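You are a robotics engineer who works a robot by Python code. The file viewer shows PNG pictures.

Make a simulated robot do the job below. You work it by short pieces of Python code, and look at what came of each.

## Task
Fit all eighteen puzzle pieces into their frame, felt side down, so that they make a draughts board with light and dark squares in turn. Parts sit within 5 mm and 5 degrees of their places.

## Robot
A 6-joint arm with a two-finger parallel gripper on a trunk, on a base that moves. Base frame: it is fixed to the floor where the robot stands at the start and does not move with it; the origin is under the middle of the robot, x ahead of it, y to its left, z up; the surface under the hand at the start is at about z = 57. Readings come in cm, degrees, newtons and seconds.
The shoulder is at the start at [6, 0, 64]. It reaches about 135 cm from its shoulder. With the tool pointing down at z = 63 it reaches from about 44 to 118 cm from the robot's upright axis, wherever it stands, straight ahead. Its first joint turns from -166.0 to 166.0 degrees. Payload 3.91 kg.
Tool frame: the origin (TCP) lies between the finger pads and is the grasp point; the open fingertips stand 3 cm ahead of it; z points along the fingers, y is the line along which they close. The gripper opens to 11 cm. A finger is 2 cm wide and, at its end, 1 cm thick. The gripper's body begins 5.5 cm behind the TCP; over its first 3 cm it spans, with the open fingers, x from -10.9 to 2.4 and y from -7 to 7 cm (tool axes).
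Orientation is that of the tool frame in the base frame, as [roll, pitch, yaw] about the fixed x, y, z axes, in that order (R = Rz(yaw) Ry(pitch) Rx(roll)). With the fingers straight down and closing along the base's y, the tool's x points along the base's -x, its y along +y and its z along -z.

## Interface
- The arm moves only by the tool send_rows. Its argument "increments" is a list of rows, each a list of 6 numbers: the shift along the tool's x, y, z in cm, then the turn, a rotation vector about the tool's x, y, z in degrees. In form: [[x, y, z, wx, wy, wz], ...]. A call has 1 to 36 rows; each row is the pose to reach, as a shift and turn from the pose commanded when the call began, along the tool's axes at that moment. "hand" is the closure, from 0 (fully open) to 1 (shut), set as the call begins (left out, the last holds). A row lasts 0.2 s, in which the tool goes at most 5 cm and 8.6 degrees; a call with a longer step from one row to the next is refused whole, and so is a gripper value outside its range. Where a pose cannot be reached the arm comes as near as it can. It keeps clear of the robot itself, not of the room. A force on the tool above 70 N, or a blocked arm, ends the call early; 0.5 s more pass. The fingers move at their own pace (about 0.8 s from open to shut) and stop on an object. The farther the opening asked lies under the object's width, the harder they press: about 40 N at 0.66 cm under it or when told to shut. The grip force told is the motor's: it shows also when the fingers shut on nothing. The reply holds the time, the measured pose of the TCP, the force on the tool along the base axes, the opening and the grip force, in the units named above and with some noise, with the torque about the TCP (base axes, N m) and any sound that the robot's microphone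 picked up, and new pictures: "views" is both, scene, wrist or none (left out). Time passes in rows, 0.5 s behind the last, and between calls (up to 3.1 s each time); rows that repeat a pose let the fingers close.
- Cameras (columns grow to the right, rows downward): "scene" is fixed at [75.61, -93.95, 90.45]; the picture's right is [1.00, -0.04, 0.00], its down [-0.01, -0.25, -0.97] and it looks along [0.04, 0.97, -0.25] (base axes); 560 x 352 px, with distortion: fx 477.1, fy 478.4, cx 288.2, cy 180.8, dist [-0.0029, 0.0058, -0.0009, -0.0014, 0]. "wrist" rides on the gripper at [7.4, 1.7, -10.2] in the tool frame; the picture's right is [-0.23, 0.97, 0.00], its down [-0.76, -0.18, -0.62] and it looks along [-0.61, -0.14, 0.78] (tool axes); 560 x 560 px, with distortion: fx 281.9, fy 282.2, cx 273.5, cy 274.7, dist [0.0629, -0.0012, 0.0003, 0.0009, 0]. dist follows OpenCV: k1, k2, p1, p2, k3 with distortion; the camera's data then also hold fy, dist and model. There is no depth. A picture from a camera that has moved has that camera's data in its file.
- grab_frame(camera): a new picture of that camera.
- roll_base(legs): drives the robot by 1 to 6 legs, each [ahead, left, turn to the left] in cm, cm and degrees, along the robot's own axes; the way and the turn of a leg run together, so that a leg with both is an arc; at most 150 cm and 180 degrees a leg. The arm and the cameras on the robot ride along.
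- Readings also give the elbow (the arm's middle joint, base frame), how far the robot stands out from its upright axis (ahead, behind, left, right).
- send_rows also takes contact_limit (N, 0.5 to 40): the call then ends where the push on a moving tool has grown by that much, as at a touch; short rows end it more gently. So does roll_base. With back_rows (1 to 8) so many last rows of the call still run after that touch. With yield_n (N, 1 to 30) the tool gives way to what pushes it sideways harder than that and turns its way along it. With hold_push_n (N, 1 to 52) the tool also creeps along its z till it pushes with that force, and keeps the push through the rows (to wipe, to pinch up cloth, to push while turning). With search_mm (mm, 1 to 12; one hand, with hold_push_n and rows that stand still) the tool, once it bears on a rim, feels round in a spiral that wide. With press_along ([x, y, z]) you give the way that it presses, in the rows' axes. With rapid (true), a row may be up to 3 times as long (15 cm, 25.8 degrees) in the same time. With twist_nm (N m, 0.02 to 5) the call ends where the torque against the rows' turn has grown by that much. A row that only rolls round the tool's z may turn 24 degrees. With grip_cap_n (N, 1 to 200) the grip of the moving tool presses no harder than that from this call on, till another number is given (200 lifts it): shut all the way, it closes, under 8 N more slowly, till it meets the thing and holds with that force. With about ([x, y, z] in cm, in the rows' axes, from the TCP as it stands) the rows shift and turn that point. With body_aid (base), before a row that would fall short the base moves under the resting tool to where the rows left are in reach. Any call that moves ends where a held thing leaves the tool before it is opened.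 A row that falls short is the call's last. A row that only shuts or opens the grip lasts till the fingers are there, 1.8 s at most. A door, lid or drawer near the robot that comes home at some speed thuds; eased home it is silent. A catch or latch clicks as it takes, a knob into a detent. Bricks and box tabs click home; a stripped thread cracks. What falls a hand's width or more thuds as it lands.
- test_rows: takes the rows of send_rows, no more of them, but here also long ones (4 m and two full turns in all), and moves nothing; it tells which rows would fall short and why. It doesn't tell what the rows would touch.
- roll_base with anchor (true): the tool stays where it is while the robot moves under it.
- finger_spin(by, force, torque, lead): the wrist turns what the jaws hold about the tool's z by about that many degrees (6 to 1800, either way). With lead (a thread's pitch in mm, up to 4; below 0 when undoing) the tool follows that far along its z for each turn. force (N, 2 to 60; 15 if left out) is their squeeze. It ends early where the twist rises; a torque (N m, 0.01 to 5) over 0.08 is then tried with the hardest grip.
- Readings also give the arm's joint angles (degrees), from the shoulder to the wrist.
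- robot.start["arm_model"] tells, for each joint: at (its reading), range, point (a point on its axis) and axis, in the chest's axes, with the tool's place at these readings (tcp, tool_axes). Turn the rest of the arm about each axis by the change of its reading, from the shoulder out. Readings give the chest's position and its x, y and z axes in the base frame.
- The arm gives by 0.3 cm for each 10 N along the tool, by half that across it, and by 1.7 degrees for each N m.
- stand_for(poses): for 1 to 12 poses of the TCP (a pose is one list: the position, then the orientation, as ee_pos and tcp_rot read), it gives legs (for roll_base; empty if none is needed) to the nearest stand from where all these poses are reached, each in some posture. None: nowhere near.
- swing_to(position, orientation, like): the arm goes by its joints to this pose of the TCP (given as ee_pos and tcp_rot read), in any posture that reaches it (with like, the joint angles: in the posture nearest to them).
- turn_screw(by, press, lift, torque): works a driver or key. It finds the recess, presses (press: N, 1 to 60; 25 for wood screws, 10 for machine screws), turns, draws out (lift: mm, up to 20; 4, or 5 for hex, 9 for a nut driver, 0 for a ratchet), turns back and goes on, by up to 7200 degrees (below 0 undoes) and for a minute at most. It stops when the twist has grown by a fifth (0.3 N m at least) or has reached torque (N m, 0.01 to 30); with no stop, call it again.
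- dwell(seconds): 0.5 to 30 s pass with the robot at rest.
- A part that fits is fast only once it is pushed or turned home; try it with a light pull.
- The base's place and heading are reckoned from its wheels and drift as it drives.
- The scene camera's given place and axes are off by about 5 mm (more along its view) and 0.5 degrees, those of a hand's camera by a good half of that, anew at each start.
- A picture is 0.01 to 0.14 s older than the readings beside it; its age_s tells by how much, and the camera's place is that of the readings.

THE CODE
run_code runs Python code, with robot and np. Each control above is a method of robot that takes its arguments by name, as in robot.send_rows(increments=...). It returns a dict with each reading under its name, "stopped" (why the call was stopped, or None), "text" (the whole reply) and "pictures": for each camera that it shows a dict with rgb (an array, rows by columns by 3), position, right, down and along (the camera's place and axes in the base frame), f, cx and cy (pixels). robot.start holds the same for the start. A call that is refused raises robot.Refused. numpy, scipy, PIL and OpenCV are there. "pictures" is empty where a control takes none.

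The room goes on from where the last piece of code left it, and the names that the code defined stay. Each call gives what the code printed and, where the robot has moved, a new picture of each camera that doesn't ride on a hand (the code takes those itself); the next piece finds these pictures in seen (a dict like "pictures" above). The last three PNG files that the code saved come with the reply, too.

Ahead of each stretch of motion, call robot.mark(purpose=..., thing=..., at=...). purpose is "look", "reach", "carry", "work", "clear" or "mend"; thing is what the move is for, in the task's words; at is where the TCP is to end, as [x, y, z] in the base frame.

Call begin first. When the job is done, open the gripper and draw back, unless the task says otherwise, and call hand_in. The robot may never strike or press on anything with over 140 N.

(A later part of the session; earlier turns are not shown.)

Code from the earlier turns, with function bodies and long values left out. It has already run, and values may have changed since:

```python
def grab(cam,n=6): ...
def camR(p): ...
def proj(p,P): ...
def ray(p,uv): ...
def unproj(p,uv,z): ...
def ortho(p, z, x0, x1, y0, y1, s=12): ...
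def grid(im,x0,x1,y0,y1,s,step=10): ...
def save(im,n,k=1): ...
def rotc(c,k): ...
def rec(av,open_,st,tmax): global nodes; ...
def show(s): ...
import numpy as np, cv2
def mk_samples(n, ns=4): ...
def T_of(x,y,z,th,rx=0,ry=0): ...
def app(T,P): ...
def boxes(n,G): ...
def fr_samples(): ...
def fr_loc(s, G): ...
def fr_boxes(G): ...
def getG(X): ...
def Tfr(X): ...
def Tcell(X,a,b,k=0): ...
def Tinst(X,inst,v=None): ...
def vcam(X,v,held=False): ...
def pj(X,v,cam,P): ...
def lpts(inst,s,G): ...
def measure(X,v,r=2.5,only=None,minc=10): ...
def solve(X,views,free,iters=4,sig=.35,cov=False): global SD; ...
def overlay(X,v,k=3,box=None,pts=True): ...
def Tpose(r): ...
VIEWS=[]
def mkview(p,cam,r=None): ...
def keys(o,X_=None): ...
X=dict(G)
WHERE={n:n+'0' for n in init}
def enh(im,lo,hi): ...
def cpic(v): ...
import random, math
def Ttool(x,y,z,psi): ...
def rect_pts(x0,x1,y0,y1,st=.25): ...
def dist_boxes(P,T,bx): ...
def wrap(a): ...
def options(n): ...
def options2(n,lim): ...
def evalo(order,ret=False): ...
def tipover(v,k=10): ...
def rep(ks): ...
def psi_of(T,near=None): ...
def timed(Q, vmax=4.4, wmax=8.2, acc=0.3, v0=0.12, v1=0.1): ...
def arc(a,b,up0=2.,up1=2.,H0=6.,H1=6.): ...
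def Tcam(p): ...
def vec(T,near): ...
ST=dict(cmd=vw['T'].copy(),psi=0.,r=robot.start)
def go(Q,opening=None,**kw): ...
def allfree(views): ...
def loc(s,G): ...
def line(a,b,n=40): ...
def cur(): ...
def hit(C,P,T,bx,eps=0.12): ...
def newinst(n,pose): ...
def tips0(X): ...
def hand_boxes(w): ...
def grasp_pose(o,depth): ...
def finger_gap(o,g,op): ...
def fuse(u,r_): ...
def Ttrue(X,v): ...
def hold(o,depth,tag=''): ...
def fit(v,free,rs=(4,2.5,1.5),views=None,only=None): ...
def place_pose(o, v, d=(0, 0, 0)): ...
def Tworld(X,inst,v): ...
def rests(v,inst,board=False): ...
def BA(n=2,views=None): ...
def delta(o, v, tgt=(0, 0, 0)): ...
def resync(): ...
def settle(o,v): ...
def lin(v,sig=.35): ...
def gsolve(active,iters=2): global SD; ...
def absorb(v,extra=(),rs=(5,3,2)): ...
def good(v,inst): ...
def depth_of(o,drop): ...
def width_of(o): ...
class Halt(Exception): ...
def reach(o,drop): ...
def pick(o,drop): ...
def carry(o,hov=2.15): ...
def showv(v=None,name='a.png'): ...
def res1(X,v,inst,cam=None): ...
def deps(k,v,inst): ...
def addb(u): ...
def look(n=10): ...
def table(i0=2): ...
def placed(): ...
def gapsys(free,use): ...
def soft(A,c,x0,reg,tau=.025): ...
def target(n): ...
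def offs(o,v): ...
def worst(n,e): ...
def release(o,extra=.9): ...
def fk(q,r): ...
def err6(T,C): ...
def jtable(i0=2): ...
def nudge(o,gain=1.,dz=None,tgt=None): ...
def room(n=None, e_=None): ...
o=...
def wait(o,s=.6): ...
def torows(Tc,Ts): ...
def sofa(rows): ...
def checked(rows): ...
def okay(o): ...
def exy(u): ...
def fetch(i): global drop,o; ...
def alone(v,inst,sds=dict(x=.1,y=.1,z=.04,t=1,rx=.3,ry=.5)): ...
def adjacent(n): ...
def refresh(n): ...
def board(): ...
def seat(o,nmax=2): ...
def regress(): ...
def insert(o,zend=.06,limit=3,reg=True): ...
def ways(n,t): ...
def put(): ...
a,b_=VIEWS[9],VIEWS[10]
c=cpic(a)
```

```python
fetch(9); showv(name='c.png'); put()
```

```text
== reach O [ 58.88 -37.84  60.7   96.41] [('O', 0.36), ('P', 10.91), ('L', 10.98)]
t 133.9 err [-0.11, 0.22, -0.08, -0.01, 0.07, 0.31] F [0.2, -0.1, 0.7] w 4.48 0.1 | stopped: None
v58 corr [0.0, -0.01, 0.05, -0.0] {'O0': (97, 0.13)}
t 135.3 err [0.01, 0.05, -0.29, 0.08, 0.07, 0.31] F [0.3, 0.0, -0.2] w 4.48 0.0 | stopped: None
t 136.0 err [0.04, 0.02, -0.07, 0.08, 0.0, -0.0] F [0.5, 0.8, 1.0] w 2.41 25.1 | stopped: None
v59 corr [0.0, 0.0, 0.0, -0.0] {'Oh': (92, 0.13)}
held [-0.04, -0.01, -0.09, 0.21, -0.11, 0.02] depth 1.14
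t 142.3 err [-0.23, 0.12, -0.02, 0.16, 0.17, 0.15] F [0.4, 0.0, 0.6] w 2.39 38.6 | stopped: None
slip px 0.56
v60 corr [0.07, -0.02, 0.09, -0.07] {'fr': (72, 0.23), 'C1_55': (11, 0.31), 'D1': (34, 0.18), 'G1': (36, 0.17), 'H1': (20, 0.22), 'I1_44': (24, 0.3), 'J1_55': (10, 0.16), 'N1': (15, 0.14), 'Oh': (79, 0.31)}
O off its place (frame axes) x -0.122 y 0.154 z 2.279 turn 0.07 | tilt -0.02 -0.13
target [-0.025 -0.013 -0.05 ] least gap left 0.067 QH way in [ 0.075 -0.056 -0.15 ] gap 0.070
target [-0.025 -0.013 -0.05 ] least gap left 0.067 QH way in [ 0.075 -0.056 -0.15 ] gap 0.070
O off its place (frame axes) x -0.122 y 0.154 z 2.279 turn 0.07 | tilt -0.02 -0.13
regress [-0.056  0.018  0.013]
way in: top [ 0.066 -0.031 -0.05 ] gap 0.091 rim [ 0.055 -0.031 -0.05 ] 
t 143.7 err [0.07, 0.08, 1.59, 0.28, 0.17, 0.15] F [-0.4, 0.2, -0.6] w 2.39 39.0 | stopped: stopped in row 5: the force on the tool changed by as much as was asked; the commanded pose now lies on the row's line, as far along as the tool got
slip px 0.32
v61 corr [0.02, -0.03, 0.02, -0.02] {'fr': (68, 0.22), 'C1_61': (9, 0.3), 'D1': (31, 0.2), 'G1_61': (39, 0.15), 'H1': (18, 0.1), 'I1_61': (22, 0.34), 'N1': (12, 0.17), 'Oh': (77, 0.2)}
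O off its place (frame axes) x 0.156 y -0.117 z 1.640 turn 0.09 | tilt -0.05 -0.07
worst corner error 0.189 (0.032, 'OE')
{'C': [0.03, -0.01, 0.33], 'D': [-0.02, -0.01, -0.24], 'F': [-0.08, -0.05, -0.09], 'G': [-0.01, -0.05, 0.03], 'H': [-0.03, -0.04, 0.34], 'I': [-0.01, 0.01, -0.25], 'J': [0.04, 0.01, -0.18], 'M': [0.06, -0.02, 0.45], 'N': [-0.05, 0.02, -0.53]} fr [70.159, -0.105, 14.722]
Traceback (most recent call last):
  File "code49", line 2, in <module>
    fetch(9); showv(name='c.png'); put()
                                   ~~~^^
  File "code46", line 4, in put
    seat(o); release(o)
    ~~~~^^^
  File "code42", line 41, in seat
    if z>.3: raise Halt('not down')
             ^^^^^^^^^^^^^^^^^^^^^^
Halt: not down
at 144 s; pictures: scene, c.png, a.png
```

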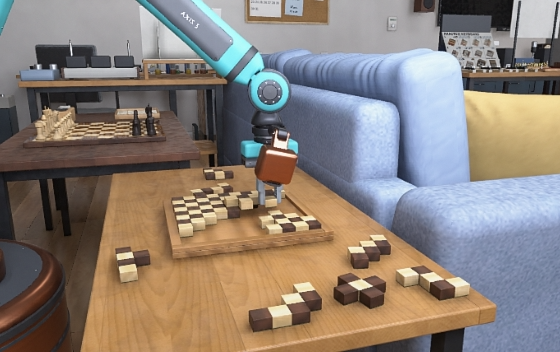

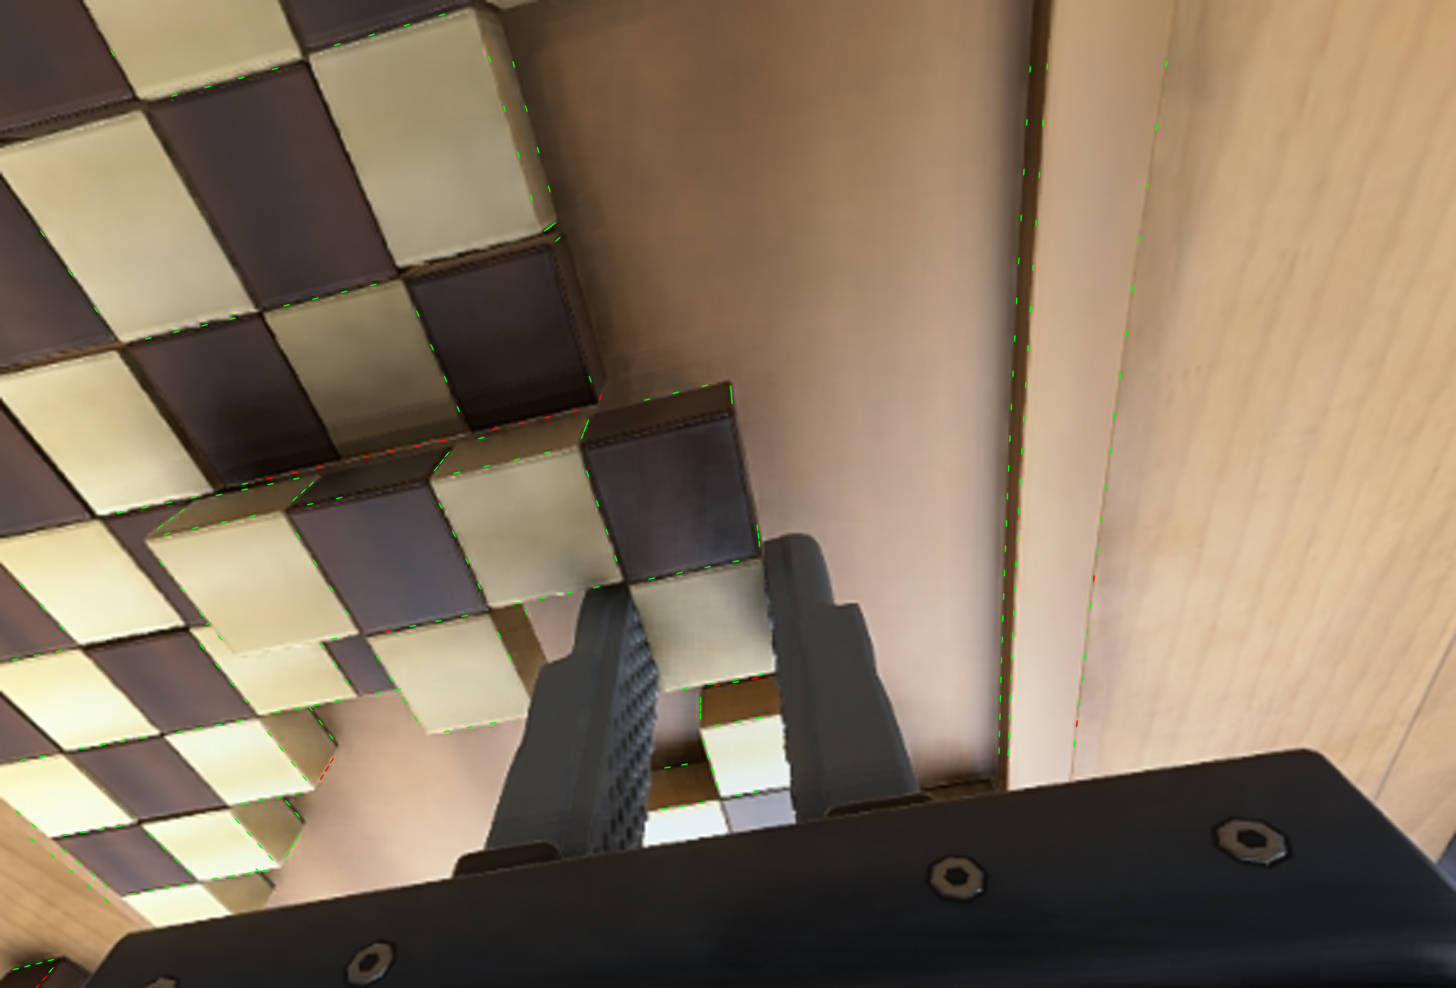

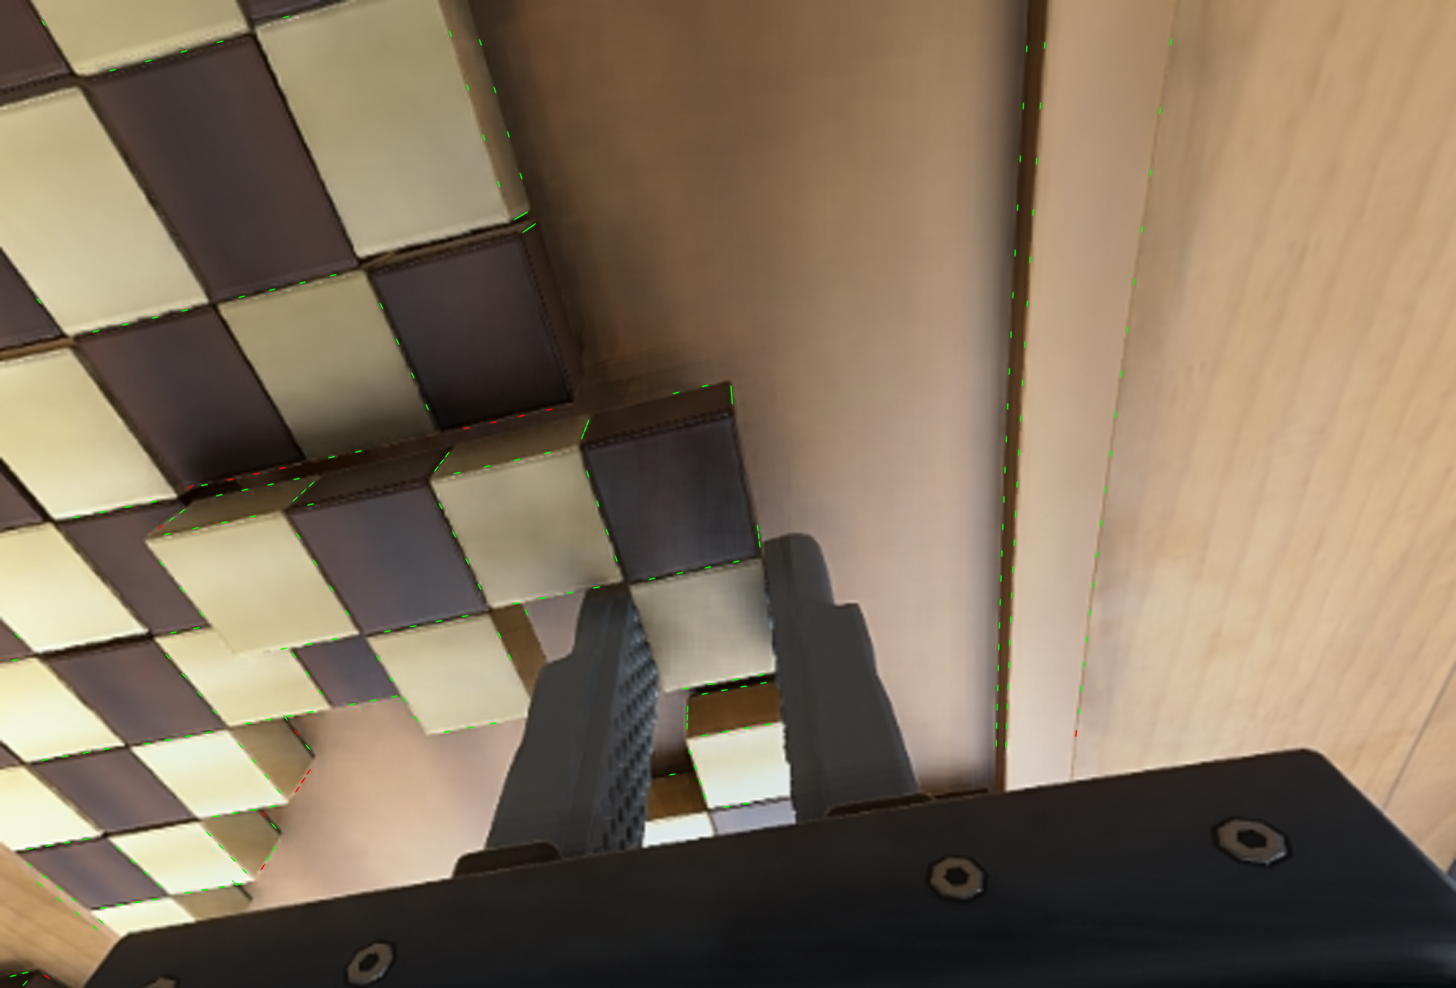

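```python
def rt(u,w):
    c=u['cmd'][:3,3]; az=math.atan2(c[1],c[0]-6); return np.array([[math.cos(az),math.sin(az)],[-math.sin(az),math.cos(az)]])@w
def epiece(u):  # error at the height of the piece
    return rt(u,(app(Ttrue(X,u),[0,0,3.3])-app(u['cmd'],[0,0,3.3]))[:2])
ws=[u for u in VIEWS if 'cmd' in u]
for a,b_ in zip(ws[:-1],ws[1:]):
    dc=b_['cmd'][:3,3]-a['cmd'][:3,3]
    if np.hypot(*dc[:2])<1:
        print(a['id'],b_['id'],'dz %5.1f'%dc[2],'dcmd',rt(a,dc[:2]).round(2).tolist(),'e0',epiece(a).round(2).tolist(),'e1',epiece(b_).round(2).tolist(),'q5',a['r']['joint angles'][4],b_['r']['joint angles'][4])
    else: print('   travel',rt(b_,dc[:2]).round(0).tolist())
```

```text
v2 v3 dz  -5.2 dcmd [0.04, 0.08] e0 [-0.02, 0.08] e1 [0.01, 0.21] q5 0.1 1.4
   travel [4.0, 5.0]
v4 v5 dz  -2.1 dcmd [0.02, 0.17] e0 [-0.02, -0.07] e1 [0.03, 0.08] q5 -0.2 -0.2
   travel [12.0, -26.0]
v6 v7 dz  -2.4 dcmd [0.16, 0.07] e0 [-0.1, 0.04] e1 [-0.15, 0.07] q5 -0.2 -0.2
v7 v8 dz   3.3 dcmd [0.0, 0.0] e0 [-0.15, 0.07] e1 [-0.17, 0.04] q5 -0.2 -0.2
   travel [21.0, -30.0]
v9 v10 dz  -2.3 dcmd [0.23, -0.14] e0 [-0.15, 0.07] e1 [-0.16, 0.07] q5 0.1 0.5
   travel [15.0, 25.0]
v11 v12 dz  -2.1 dcmd [-0.03, -0.15] e0 [0.03, 0.13] e1 [-0.04, 0.18] q5 0.0 0.0
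v12 v13 dz   0.0 dcmd [0.07, -0.05] e0 [-0.04, 0.18] e1 [-0.03, 0.2] q5 0.0 0.0
v13 v14 dz   3.0 dcmd [0.0, 0.0] e0 [-0.03, 0.2] e1 [-0.21, 0.22] q5 0.0 0.0
   travel [13.0, 21.0]
v15 v16 dz  -2.5 dcmd [0.08, -0.2] e0 [-0.13, 0.19] e1 [-0.13, 0.06] q5 -0.1 0.4
   travel [-19.0, -4.0]
v17 v18 dz  -2.2 dcmd [0.07, 0.02] e0 [-0.09, 0.01] e1 [0.04, 0.1] q5 -0.2 0.4
v18 v19 dz   0.1 dcmd [-0.11, -0.08] e0 [0.04, 0.1] e1 [0.1, 0.14] q5 0.4 0.5
v19 v20 dz   0.0 dcmd [-0.07, -0.05] e0 [0.1, 0.14] e1 [0.05, 0.09] q5 0.5 0.5
v20 v21 dz   0.0 dcmd [0.03, 0.04] e0 [0.05, 0.09] e1 [0.07, 0.03] q5 0.5 0.4
v21 v22 dz   0.0 dcmd [0.0, 0.0] e0 [0.07, 0.03] e1 [0.07, 0.03] q5 0.4 0.5
v22 v23 dz   0.0 dcmd [-0.01, 0.06] e0 [0.07, 0.03] e1 [0.04, 0.0] q5 0.5 0.5
v23 v24 dz   3.0 dcmd [0.0, 0.0] e0 [0.04, 0.0] e1 [0.07, 0.15] q5 0.5 0.4
   travel [22.0, -7.0]
v25 v26 dz  -2.4 dcmd [-0.05, 0.09] e0 [0.03, -0.08] e1 [-0.03, 0.0] q5 0.2 0.2
   travel [-30.0, -4.0]
v27 v28 dz  -2.0 dcmd [-0.05, -0.09] e0 [0.01, 0.12] e1 [-0.05, 0.05] q5 0.3 0.4
v28 v29 dz   0.0 dcmd [0.06, 0.08] e0 [-0.05, 0.05] e1 [-0.08, 0.05] q5 0.4 0.3
v29 v30 dz   3.0 dcmd [0.0, 0.0] e0 [-0.08, 0.05] e1 [-0.09, 0.07] q5 0.3 0.3
   travel [29.0, 20.0]
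v31 v32 dz  -2.2 dcmd [0.0, -0.07] e0 [-0.04, 0.08] e1 [0.05, 0.24] q5 0.0 -0.2
   travel [-1.0, -33.0]
v33 v34 dz  -2.0 dcmd [0.05, -0.09] e0 [-0.1, 0.16] e1 [-0.12, 0.06] q5 0.0 0.0
v34 v35 dz   3.0 dcmd [0.0, 0.0] e0 [-0.12, 0.06] e1 [0.01, 0.11] q5 0.0 0.0
   travel [6.0, 49.0]
v36 v37 dz  -2.1 dcmd [0.07, -0.03] e0 [-0.16, 0.02] e1 [-0.12, 0.13] q5 -0.4 0.2
   travel [8.0, -29.0]
v38 v39 dz  -2.2 dcmd [-0.12, -0.07] e0 [0.13, 0.09] e1 [0.04, 0.05] q5 0.3 0.3
v39 v40 dz   3.0 dcmd [0.0, 0.0] e0 [0.04, 0.05] e1 [-0.02, -0.03] q5 0.3 0.3
   travel [22.0, -29.0]
v41 v42 dz  -2.0 dcmd [0.03, 0.01] e0 [-0.04, 0.01] e1 [-0.01, 0.09] q5 0.3 -0.2
   travel [7.0, 39.0]
v43 v44 dz  -2.1 dcmd [-0.0, -0.07] e0 [-0.01, 0.05] e1 [0.07, 0.04] q5 0.1 0.1
v44 v45 dz  -0.0 dcmd [-0.08, 0.01] e0 [0.07, 0.04] e1 [0.09, 0.04] q5 0.1 0.1
v45 v46 dz   3.0 dcmd [0.0, 0.0] e0 [0.09, 0.04] e1 [0.1, 0.08] q5 0.1 0.0
   travel [-6.0, 22.0]
v47 v48 dz  -2.0 dcmd [0.14, -0.02] e0 [-0.23, 0.03] e1 [-0.04, 0.08] q5 0.1 0.1
   travel [8.0, -35.0]
v49 v50 dz  -2.2 dcmd [0.0, -0.02] e0 [0.03, 0.02] e1 [-0.04, 0.04] q5 -0.2 -0.1
v50 v51 dz   3.0 dcmd [0.0, 0.0] e0 [-0.04, 0.04] e1 [-0.13, 0.14] q5 -0.1 -0.1
   travel [-1.0, 29.0]
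v52 v53 dz  -2.3 dcmd [-0.05, 0.0] e0 [0.11, 0.0] e1 [0.12, 0.16] q5 0.0 -0.1
   travel [21.0, -19.0]
v54 v55 dz  -2.2 dcmd [0.08, -0.03] e0 [-0.12, 0.01] e1 [0.01, 0.08] q5 0.0 0.0
v55 v56 dz   0.0 dcmd [-0.09, -0.06] e0 [0.01, 0.08] e1 [-0.03, 0.09] q5 0.0 0.0
v56 v57 dz   3.0 dcmd [0.0, 0.0] e0 [-0.03, 0.09] e1 [-0.08, 0.08] q5 0.0 0.0
   travel [14.0, -37.0]
v58 v59 dz  -2.4 dcmd [0.11, -0.07] e0 [-0.21, 0.13] e1 [0.02, 0.05] q5 -0.2 0.3
   travel [19.0, 40.0]
v60 v61 dz  -0.6 dcmd [0.17, -0.13] e0 [-0.17, 0.13] e1 [-0.01, 0.06] q5 0.1 0.1
at 144 s; pictures: none, as the robot has not moved
```

```python
def regress():
    u=ST['v']; ws=[w for w in VIEWS if 'cmd' in w]
    E1=[epiece(b_) for a,b_ in zip(ws[:-1],ws[1:]) if np.hypot(*(b_['cmd'][:2,3]-a['cmd'][:2,3]))<1 and b_['cmd'][2,3]<a['cmd'][2,3]+1][-14:]
    m1=np.mean(E1,0); e0=epiece(u); e1=m1+np.array([.35,.2])*(e0-m1+[.05,0])
    c=u['cmd'][:3,3]; az=math.atan2(c[1],c[0]-6); w=np.array([[math.cos(az),-math.sin(az)],[math.sin(az),math.cos(az)]])@(e0-e1)
    return np.r_[w,.6*(Ttrue(X,u)[2,3]-u['cmd'][2,3]-.06)]
def insert(o,zend=.06,limit=3,reg=True):
    n=o['n']; t,_=target(n); ST['tgt']=t; d=delta(o,ST['v'],t); c0=cur(); hi=WHERE[n]; z0=-d[2]; H=X['h']
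    if reg: rg=regress(); d[:3]+=rg; print('regress',rg.round(3))
    t1,t2,nbr,rim=ways(n,t); top=max(z0-.15,H+.2)
    W=[(top,t1)]+([(H+.06,t1),(H-.1,t1),(H-.28,t1),(H-.5,(t1+t2)/2)] if nbr else [(1.4,t2)])
    if zend<.5: W+=([(.95,t2),(.74,t2),(.42,t2)] if rim else [(.8,t),(.42,t)])+[(zend+.08,t),(zend,t)]
    else: W+=[(zend,t2 if rim else t)]
    rows=np.array([c0+d+np.r_[Tfr(X)[:2,:2]@(tt-t)[:2],z_,0] for z_,tt in W])
    r=go(rows,contact_limit=limit)
    if r['stopped']:
        ST['cmd']=Ttool(*rows[np.abs(rows[:,2]-r['ee_pos'][2]).argmin()]); resync()
    v=look(); measure(X,v,3,[hi]); print('slip px',np.median(np.abs(res1(X,v,hi))).round(2))
    absorb(v); ST['v']=v; delta(o,v,t); e_,z=offs(o,v); print('worst corner error %.3f'%worst(n,e_-t),room(n,e_)); return worst(n,e_-t),z
robot.mark(purpose='mend',thing='puzzle piece O',at=place_pose(o,ST['v'])[:3].round(1).tolist())
put()
```

```text
target [-0.014 -0.017 -0.013] least gap left 0.068 QH way in [ 0.086 -0.063 -0.113] gap 0.102
O off its place (frame axes) x 0.156 y -0.117 z 1.640 turn 0.09 | tilt -0.05 -0.07
regress [-0.028 -0.025  0.006]
way in: top [ 0.085 -0.042 -0.013] gap 0.117 rim [ 0.074 -0.041 -0.013] 
t 145.9 err [-0.06, 0.07, 0.14, 0.39, 0.17, 0.15] F [-0.1, 0.3, -0.3] w 2.39 38.7 | stopped: None
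slip px 0.3
v62 corr [0.09, -0.03, -0.03, -0.02] {'fr': (59, 0.16), 'D1': (11, 0.54), 'G1_62': (42, 0.14), 'H1': (13, 0.43), 'I1_62': (16, 0.27), 'N1': (11, 0.21), 'Oh': (40, 0.16)}
O off its place (frame axes) x 0.000 y -0.073 z 0.094 turn 0.13 | tilt -0.11 -0.13
worst corner error 0.070 (0.088, 'EO')
t 147.5 err [-0.08, 0.05, 0.13, 0.39, 0.17, 0.15] F [0.0, 0.5, 0.9] w 3.41 0.1 | stopped: None
v63 corr [0.08, -0.02, -0.02, -0.06] {'fr': (67, 0.16), 'C1_62': (10, 0.09), 'D1': (46, 0.16), 'G1_62': (44, 0.12), 'H1': (34, 0.22), 'I1_62': (19, 0.14), 'J1_55': (11, 0.05), 'L0': (12, 0.32), 'N1': (13, 0.15), 'O1': (48, 0.09)}
O held at [-0.002 -0.076  0.126] lies at [-0.002 -0.119  0.215]
{'C': [0.03, -0.01, 0.39], 'D': [-0.02, -0.01, -0.23], 'F': [-0.08, -0.05, -0.09], 'G': [-0.0, -0.06, -0.17], 'H': [-0.04, -0.04, 0.35], 'I': [-0.01, 0.01, -0.2], 'J': [0.04, 0.0, -0.17], 'M': [0.05, -0.02, 0.45], 'N': [-0.05, 0.02, -0.54], 'O': [-0.0, -0.12, 0.22]} fr [70.154, -0.102, 14.72]
at 148 s; pictures: scene, a.png
```

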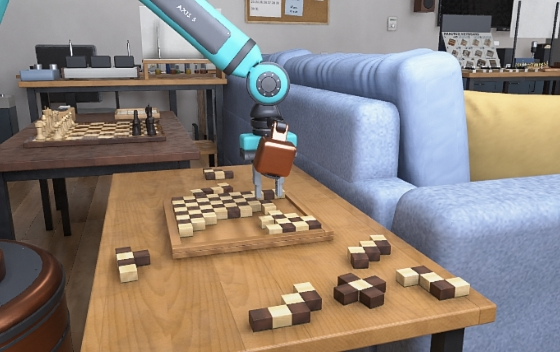

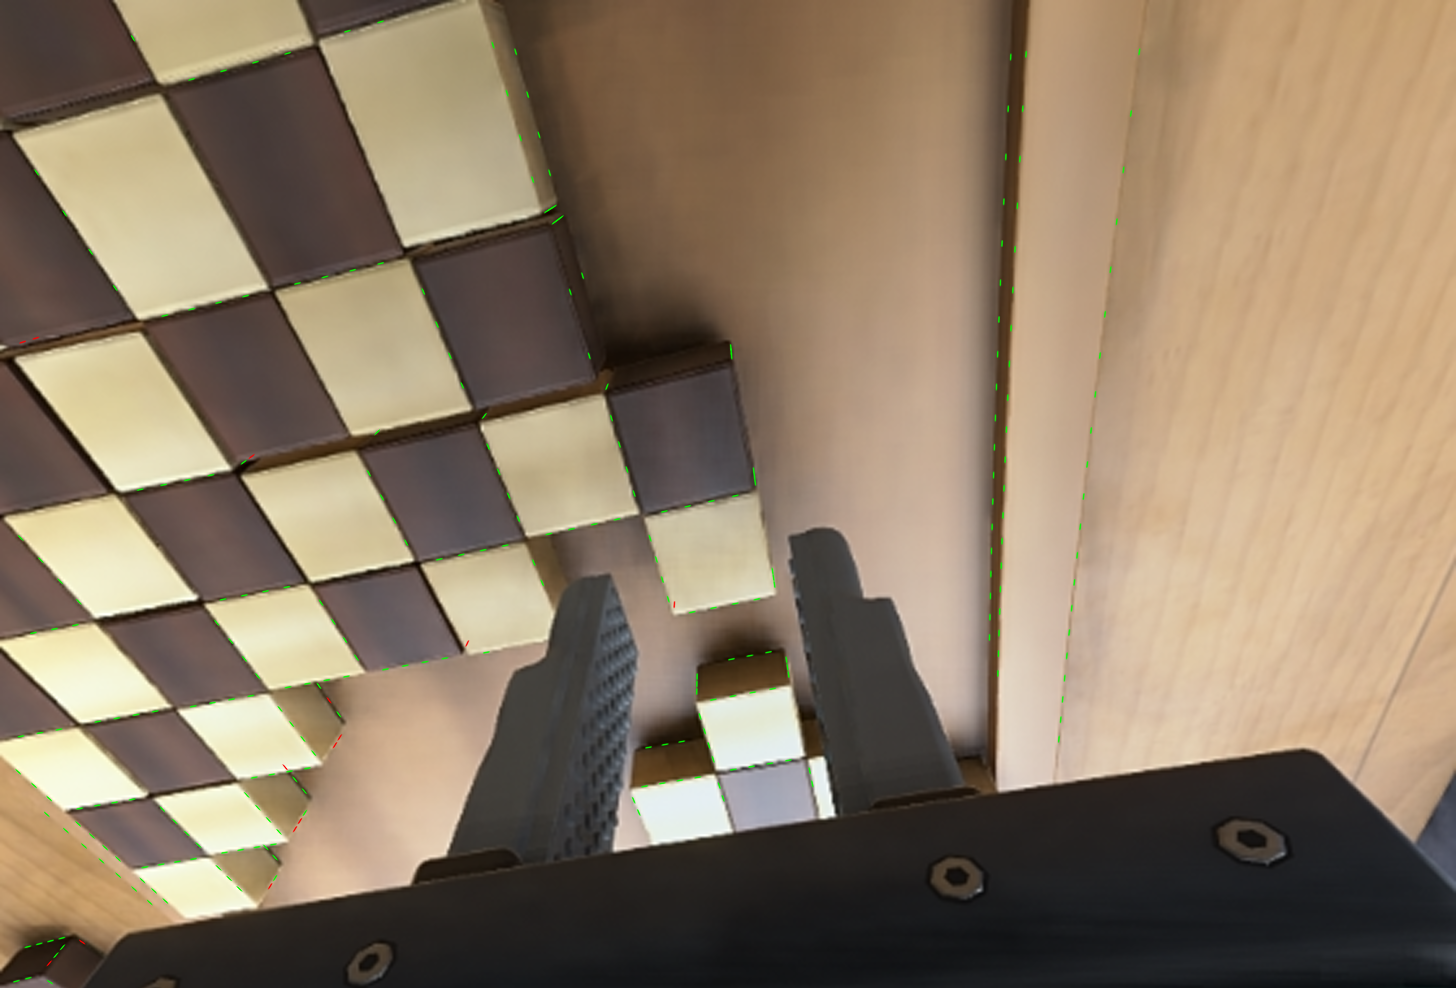

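```python
print(room()); fetch(10); showv(name='c.png'); put()
```

```text
(0.06, 'EO')
== reach B [ 62.29  37.42  60.96 -75.84] [('B', 1.0), ('A', 8.06), ('E', 11.52)]
t 150.5 err [0.08, 0.03, 0.09, 0.24, 0.05, 0.22] F [0.1, 0.0, 0.3] w 9.69 0.0 | stopped: None
v64 corr [0.0, -0.02, 0.03, 0.0] {'B0': (68, 0.13)}
t 151.8 err [-0.05, 0.25, 0.02, 0.28, -0.05, 0.19] F [-0.1, 0.1, 0.3] w 9.69 0.0 | stopped: None
t 153.2 err [-0.07, 0.16, -0.03, 0.08, -0.07, -0.12] F [-0.3, 0.6, 0.6] w 7.62 39.3 | stopped: None
v65 corr [0.0, 0.0, 0.04, 0.0] {'Bh': (62, 0.15)}
held [-0.12, 0.03, -0.1, 0.03, 0.04, 0.11] depth 0.88
t 159.1 err [-0.08, 0.01, 0.07, -0.05, 0.17, -0.26] F [-0.7, -0.8, -0.6] w 7.62 39.2 | stopped: None
slip px 0.36
v66 corr [0.04, -0.03, 0.0, -0.02] {'fr': (17, 0.18), 'Bh': (80, 0.2), 'G1_62': (40, 0.25), 'H1': (75, 0.11), 'O1': (28, 0.16)}
B off its place (frame axes) x 0.021 y 0.002 z 2.214 turn -0.14 | tilt -0.26 0.03
target [-0.016 -0.045  0.329] least gap left 0.060 EO way in [-0.058 -0.017  0.429] gap 0.045
target [-0.016 -0.045  0.329] least gap left 0.060 EO way in [-0.058 -0.017  0.429] gap 0.045
B off its place (frame axes) x 0.021 y 0.002 z 2.214 turn -0.14 | tilt -0.26 0.03
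regress [-0.013 -0.051  0.008]
way in: top [ 0.052 -0.036  0.329] gap 0.060 rim [-0.047 -0.036  0.329] gap 0.130
t 161.8 err [-0.01, 0.05, 0.06, -0.22, 0.12, -0.07] F [-0.8, 0.2, 1.6] w 7.62 39.2 | stopped: stopped in row 10: the force on the tool changed by as much as was asked; the commanded pose now lies on the row's line, as far along as the tool got
slip px 0.21
v67 corr [0.01, 0.01, -0.01, 0.04] {'fr': (16, 0.31), 'Bh': (37, 0.15), 'G1_62': (27, 0.13), 'H1_67': (52, 0.15), 'O1_67': (26, 0.16)}
B off its place (frame axes) x -0.018 y -0.021 z 0.036 turn 0.30 | tilt -0.20 0.04
worst corner error 0.026 (0.084, 'EB')
t 163.6 err [-0.01, -0.01, 0.0, -0.22, 0.1, 0.03] F [-0.7, 0.0, 0.0] w 8.65 0.1 | stopped: None
v68 corr [-0.0, 0.0, 0.03, 0.02] {'fr': (18, 0.16), 'B1': (45, 0.09), 'G1_62': (45, 0.17), 'H1_67': (51, 0.15), 'O1_67': (37, 0.13)}
B held at [-0.022 -0.021  0.297] lies at [-0.044 -0.027  0.368]
{'B': [-0.04, -0.03, 0.37], 'C': [0.03, -0.01, 0.39], 'D': [-0.02, -0.02, -0.23], 'F': [-0.08, -0.05, -0.09], 'G': [-0.0, -0.06, -0.18], 'H': [-0.04, -0.05, 0.43], 'I': [-0.01, 0.01, -0.2], 'J': [0.04, 0.0, -0.18], 'M': [0.05, -0.02, 0.47], 'N': [-0.05, 0.02, -0.54], 'O': [0.0, -0.11, 0.21]} fr [70.154, -0.101, 14.721]
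at 164 s; pictures: scene, c.png, a.png
```

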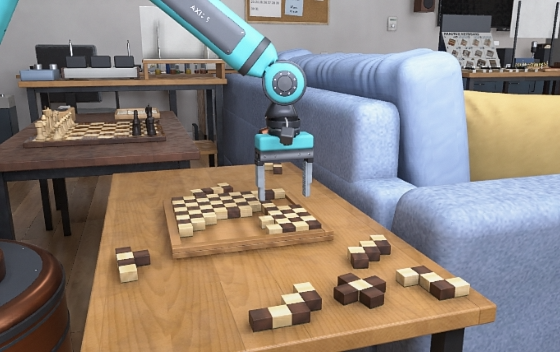

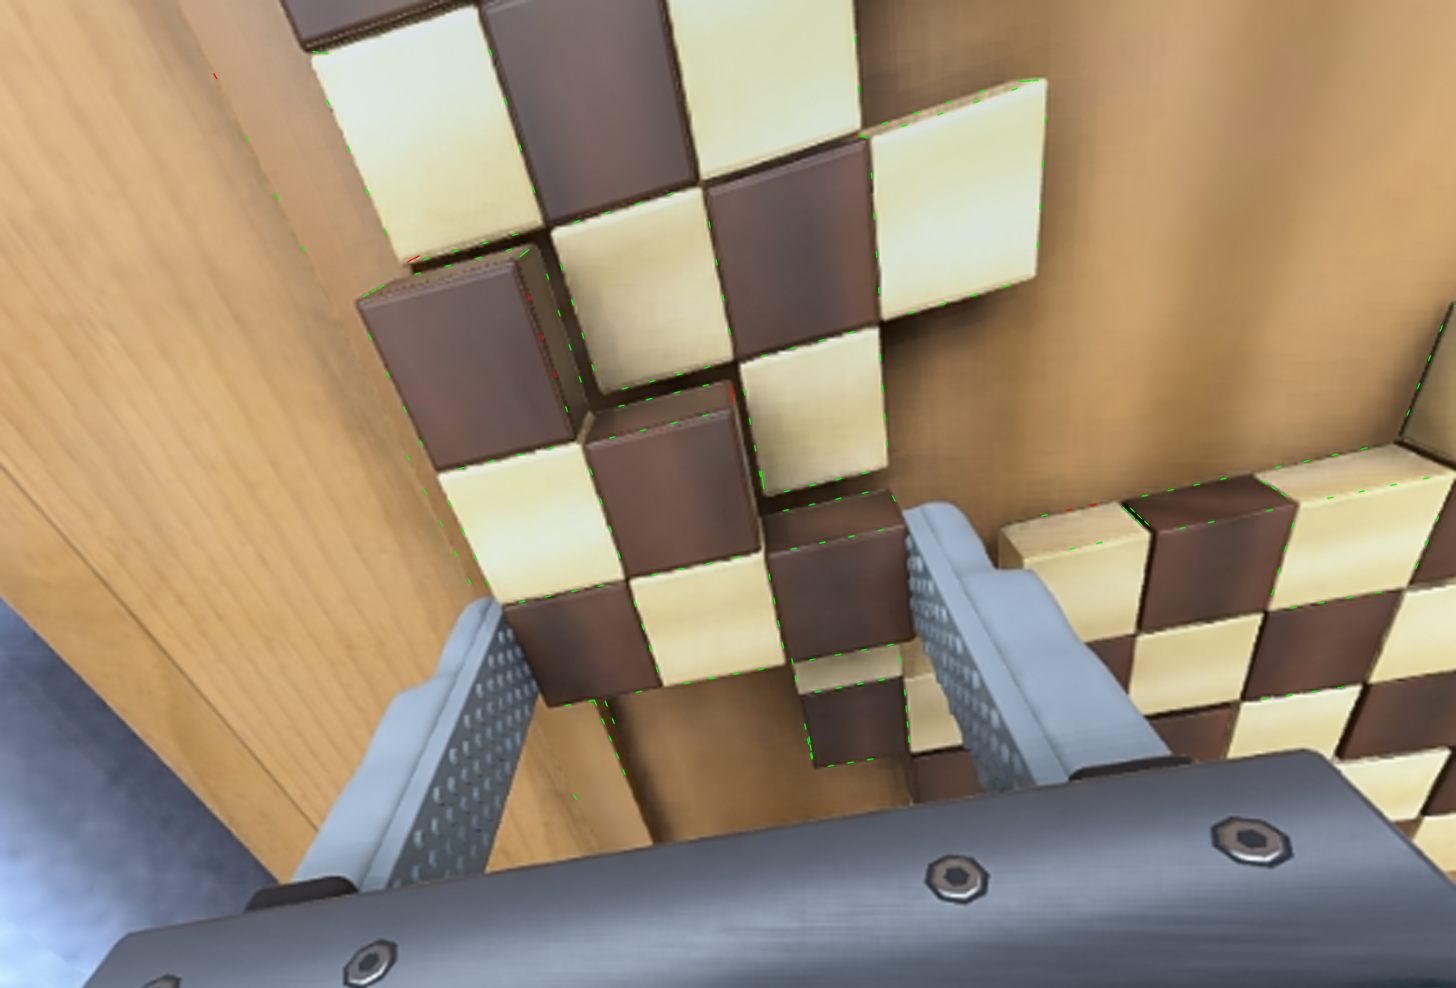

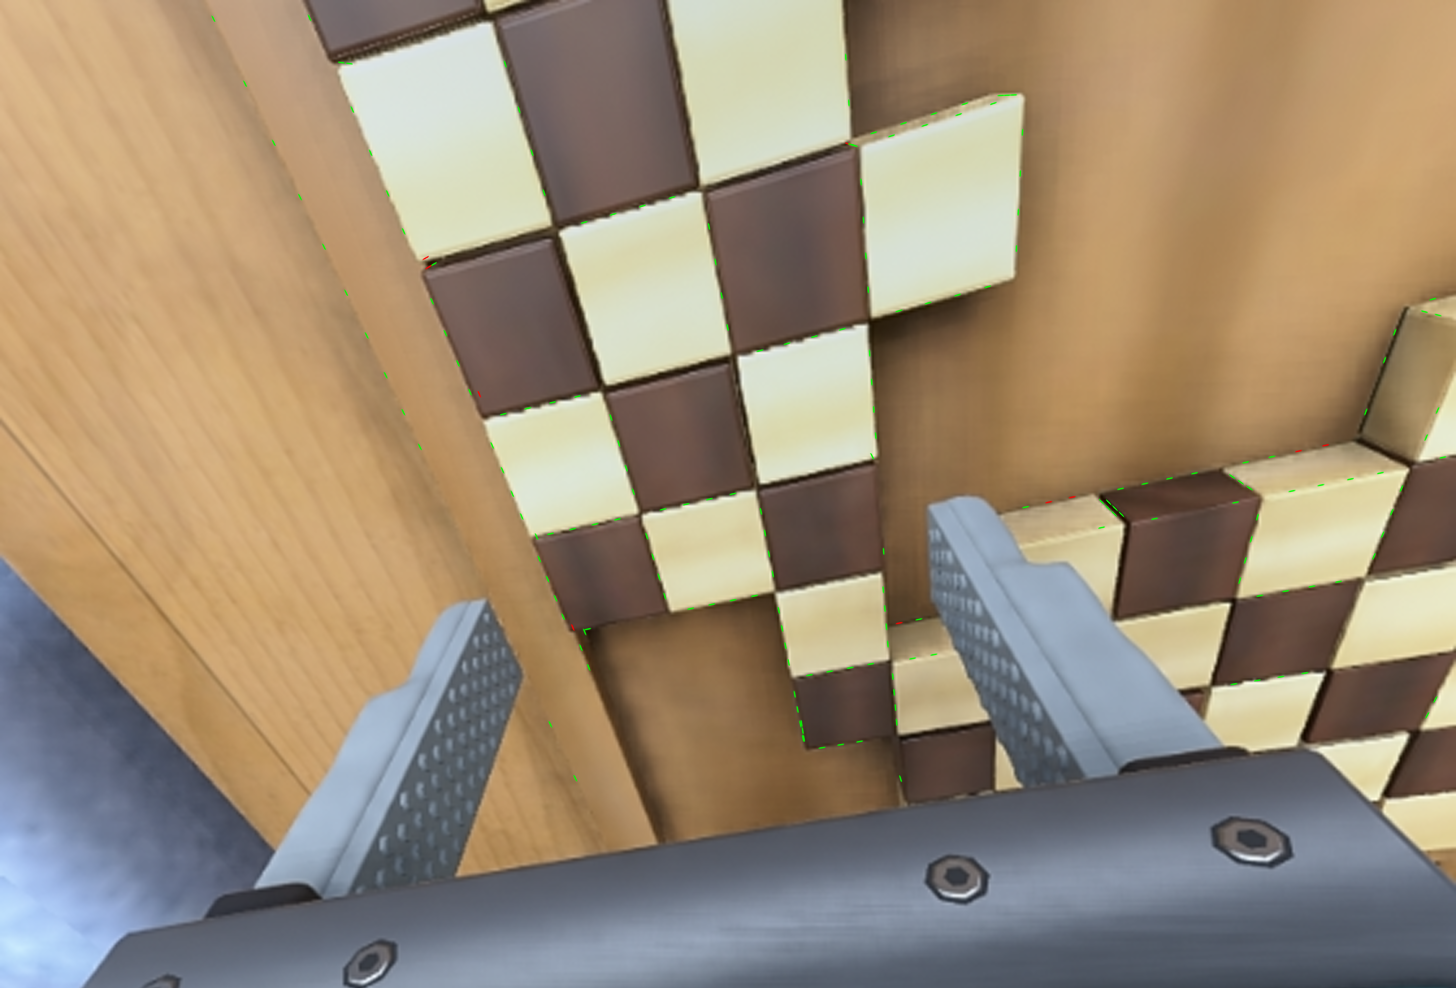

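```python
print(room()); fetch(11); showv(name='c.png'); put()
```

```text
(0.063, 'EO')
== reach E [ 64.55  24.3   60.69 114.45] [('E', 0.36), ('fr', 8.7), ('I', 10.5)]
t 166.0 err [0.07, 0.0, 0.13, 0.05, 0.04, -0.09] F [0.3, 0.0, 0.1] w 4.47 0.1 | stopped: None
v69 corr [-0.03, 0.05, 0.0, -0.07] {'E0': (91, 0.22)}
t 167.4 err [-0.09, 0.03, 0.18, 0.17, -0.09, -0.04] F [0.6, 0.4, 0.4] w 4.47 0.0 | stopped: None
t 167.9 err [0.13, 0.01, 0.19, 0.17, -0.09, -0.04] F [-0.4, 0.1, 0.1] w 2.41 26.0 | stopped: None
v70 corr [0.0, 0.0, -0.03, -0.0] {'Eh': (84, 0.17)}
held [-0.05, 0.02, 0.03, 0.05, -0.07, -0.1] depth 1.02
t 174.1 err [0.02, -0.08, 0.1, -0.17, 0.05, -0.19] F [-0.3, -0.4, -1.0] w 2.38 39.7 | stopped: None
slip px 0.41
v71 corr [0.07, 0.01, -0.03, 0.05] {'fr': (33, 0.26), 'B1': (9, 0.21), 'D1': (52, 0.11), 'Eh': (81, 0.21), 'G1_62': (30, 0.18), 'H1_67': (45, 0.11), 'J1_55': (21, 0.13), 'L0': (25, 0.15), 'M1_34': (34, 0.12), 'O1_67': (24, 0.34)}
E off its place (frame axes) x 0.049 y -0.088 z 2.263 turn 0.03 | tilt -0.15 0.14
target [-0.022 -0.077 -0.216] least gap left 0.062 QH way in [-0.027 -0.177 -0.316] gap 0.072
target [-0.022 -0.077 -0.216] least gap left 0.062 QH way in [-0.027 -0.177 -0.316] gap 0.072
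E off its place (frame axes) x 0.049 y -0.088 z 2.263 turn 0.03 | tilt -0.15 0.14
regress [ 0.002 -0.102  0.03 ]
way in: top [-0.023 -0.177 -0.216] gap 0.071 rim [-0.023 -0.177 -0.216] 
t 175.6 err [0.03, -0.0, 1.78, 0.08, 0.15, -0.17] F [0.4, -0.4, -0.1] w 2.38 39.6 | stopped: stopped in row 5: the force on the tool changed by as much as was asked; the commanded pose now lies on the row's line, as far along as the tool got
slip px 0.35
v72 corr [-0.06, -0.05, -0.0, 0.01] {'fr': (27, 0.2), 'D1': (51, 0.1), 'Eh': (81, 0.19), 'G1_72': (26, 0.18), 'H1_67': (46, 0.15), 'J1_55': (20, 0.1), 'L0': (19, 0.12), 'M1_34': (25, 0.11), 'O1_72': (20, 0.51)}
E off its place (frame axes) x -0.175 y -0.149 z 1.742 turn -0.04 | tilt -0.17 0.07
worst corner error 0.165 (0.016, 'KE')
{'B': [-0.03, -0.03, 0.3], 'C': [0.03, -0.0, 0.39], 'D': [-0.02, -0.01, -0.26], 'F': [-0.08, -0.05, -0.07], 'G': [-0.03, -0.07, -0.29], 'H': [-0.04, -0.06, 0.41], 'I': [-0.01, 0.02, -0.21], 'J': [0.04, 0.01, -0.15], 'M': [0.05, -0.03, 0.47], 'N': [-0.05, 0.02, -0.55], 'O': [-0.01, -0.11, 0.16]} fr [70.155, -0.1, 14.719]
Traceback (most recent call last):
  File "code53", line 2, in <module>
    print(room()); fetch(11); showv(name='c.png'); put()
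                                                   ~~~^^
  File "code46", line 4, in put
    seat(o); release(o)
    ~~~~^^^
  File "code42", line 41, in seat
    if z>.3: raise Halt('not down')
             ^^^^^^^^^^^^^^^^^^^^^^
Halt: not down
at 176 s; pictures: scene, c.png, a.png
```

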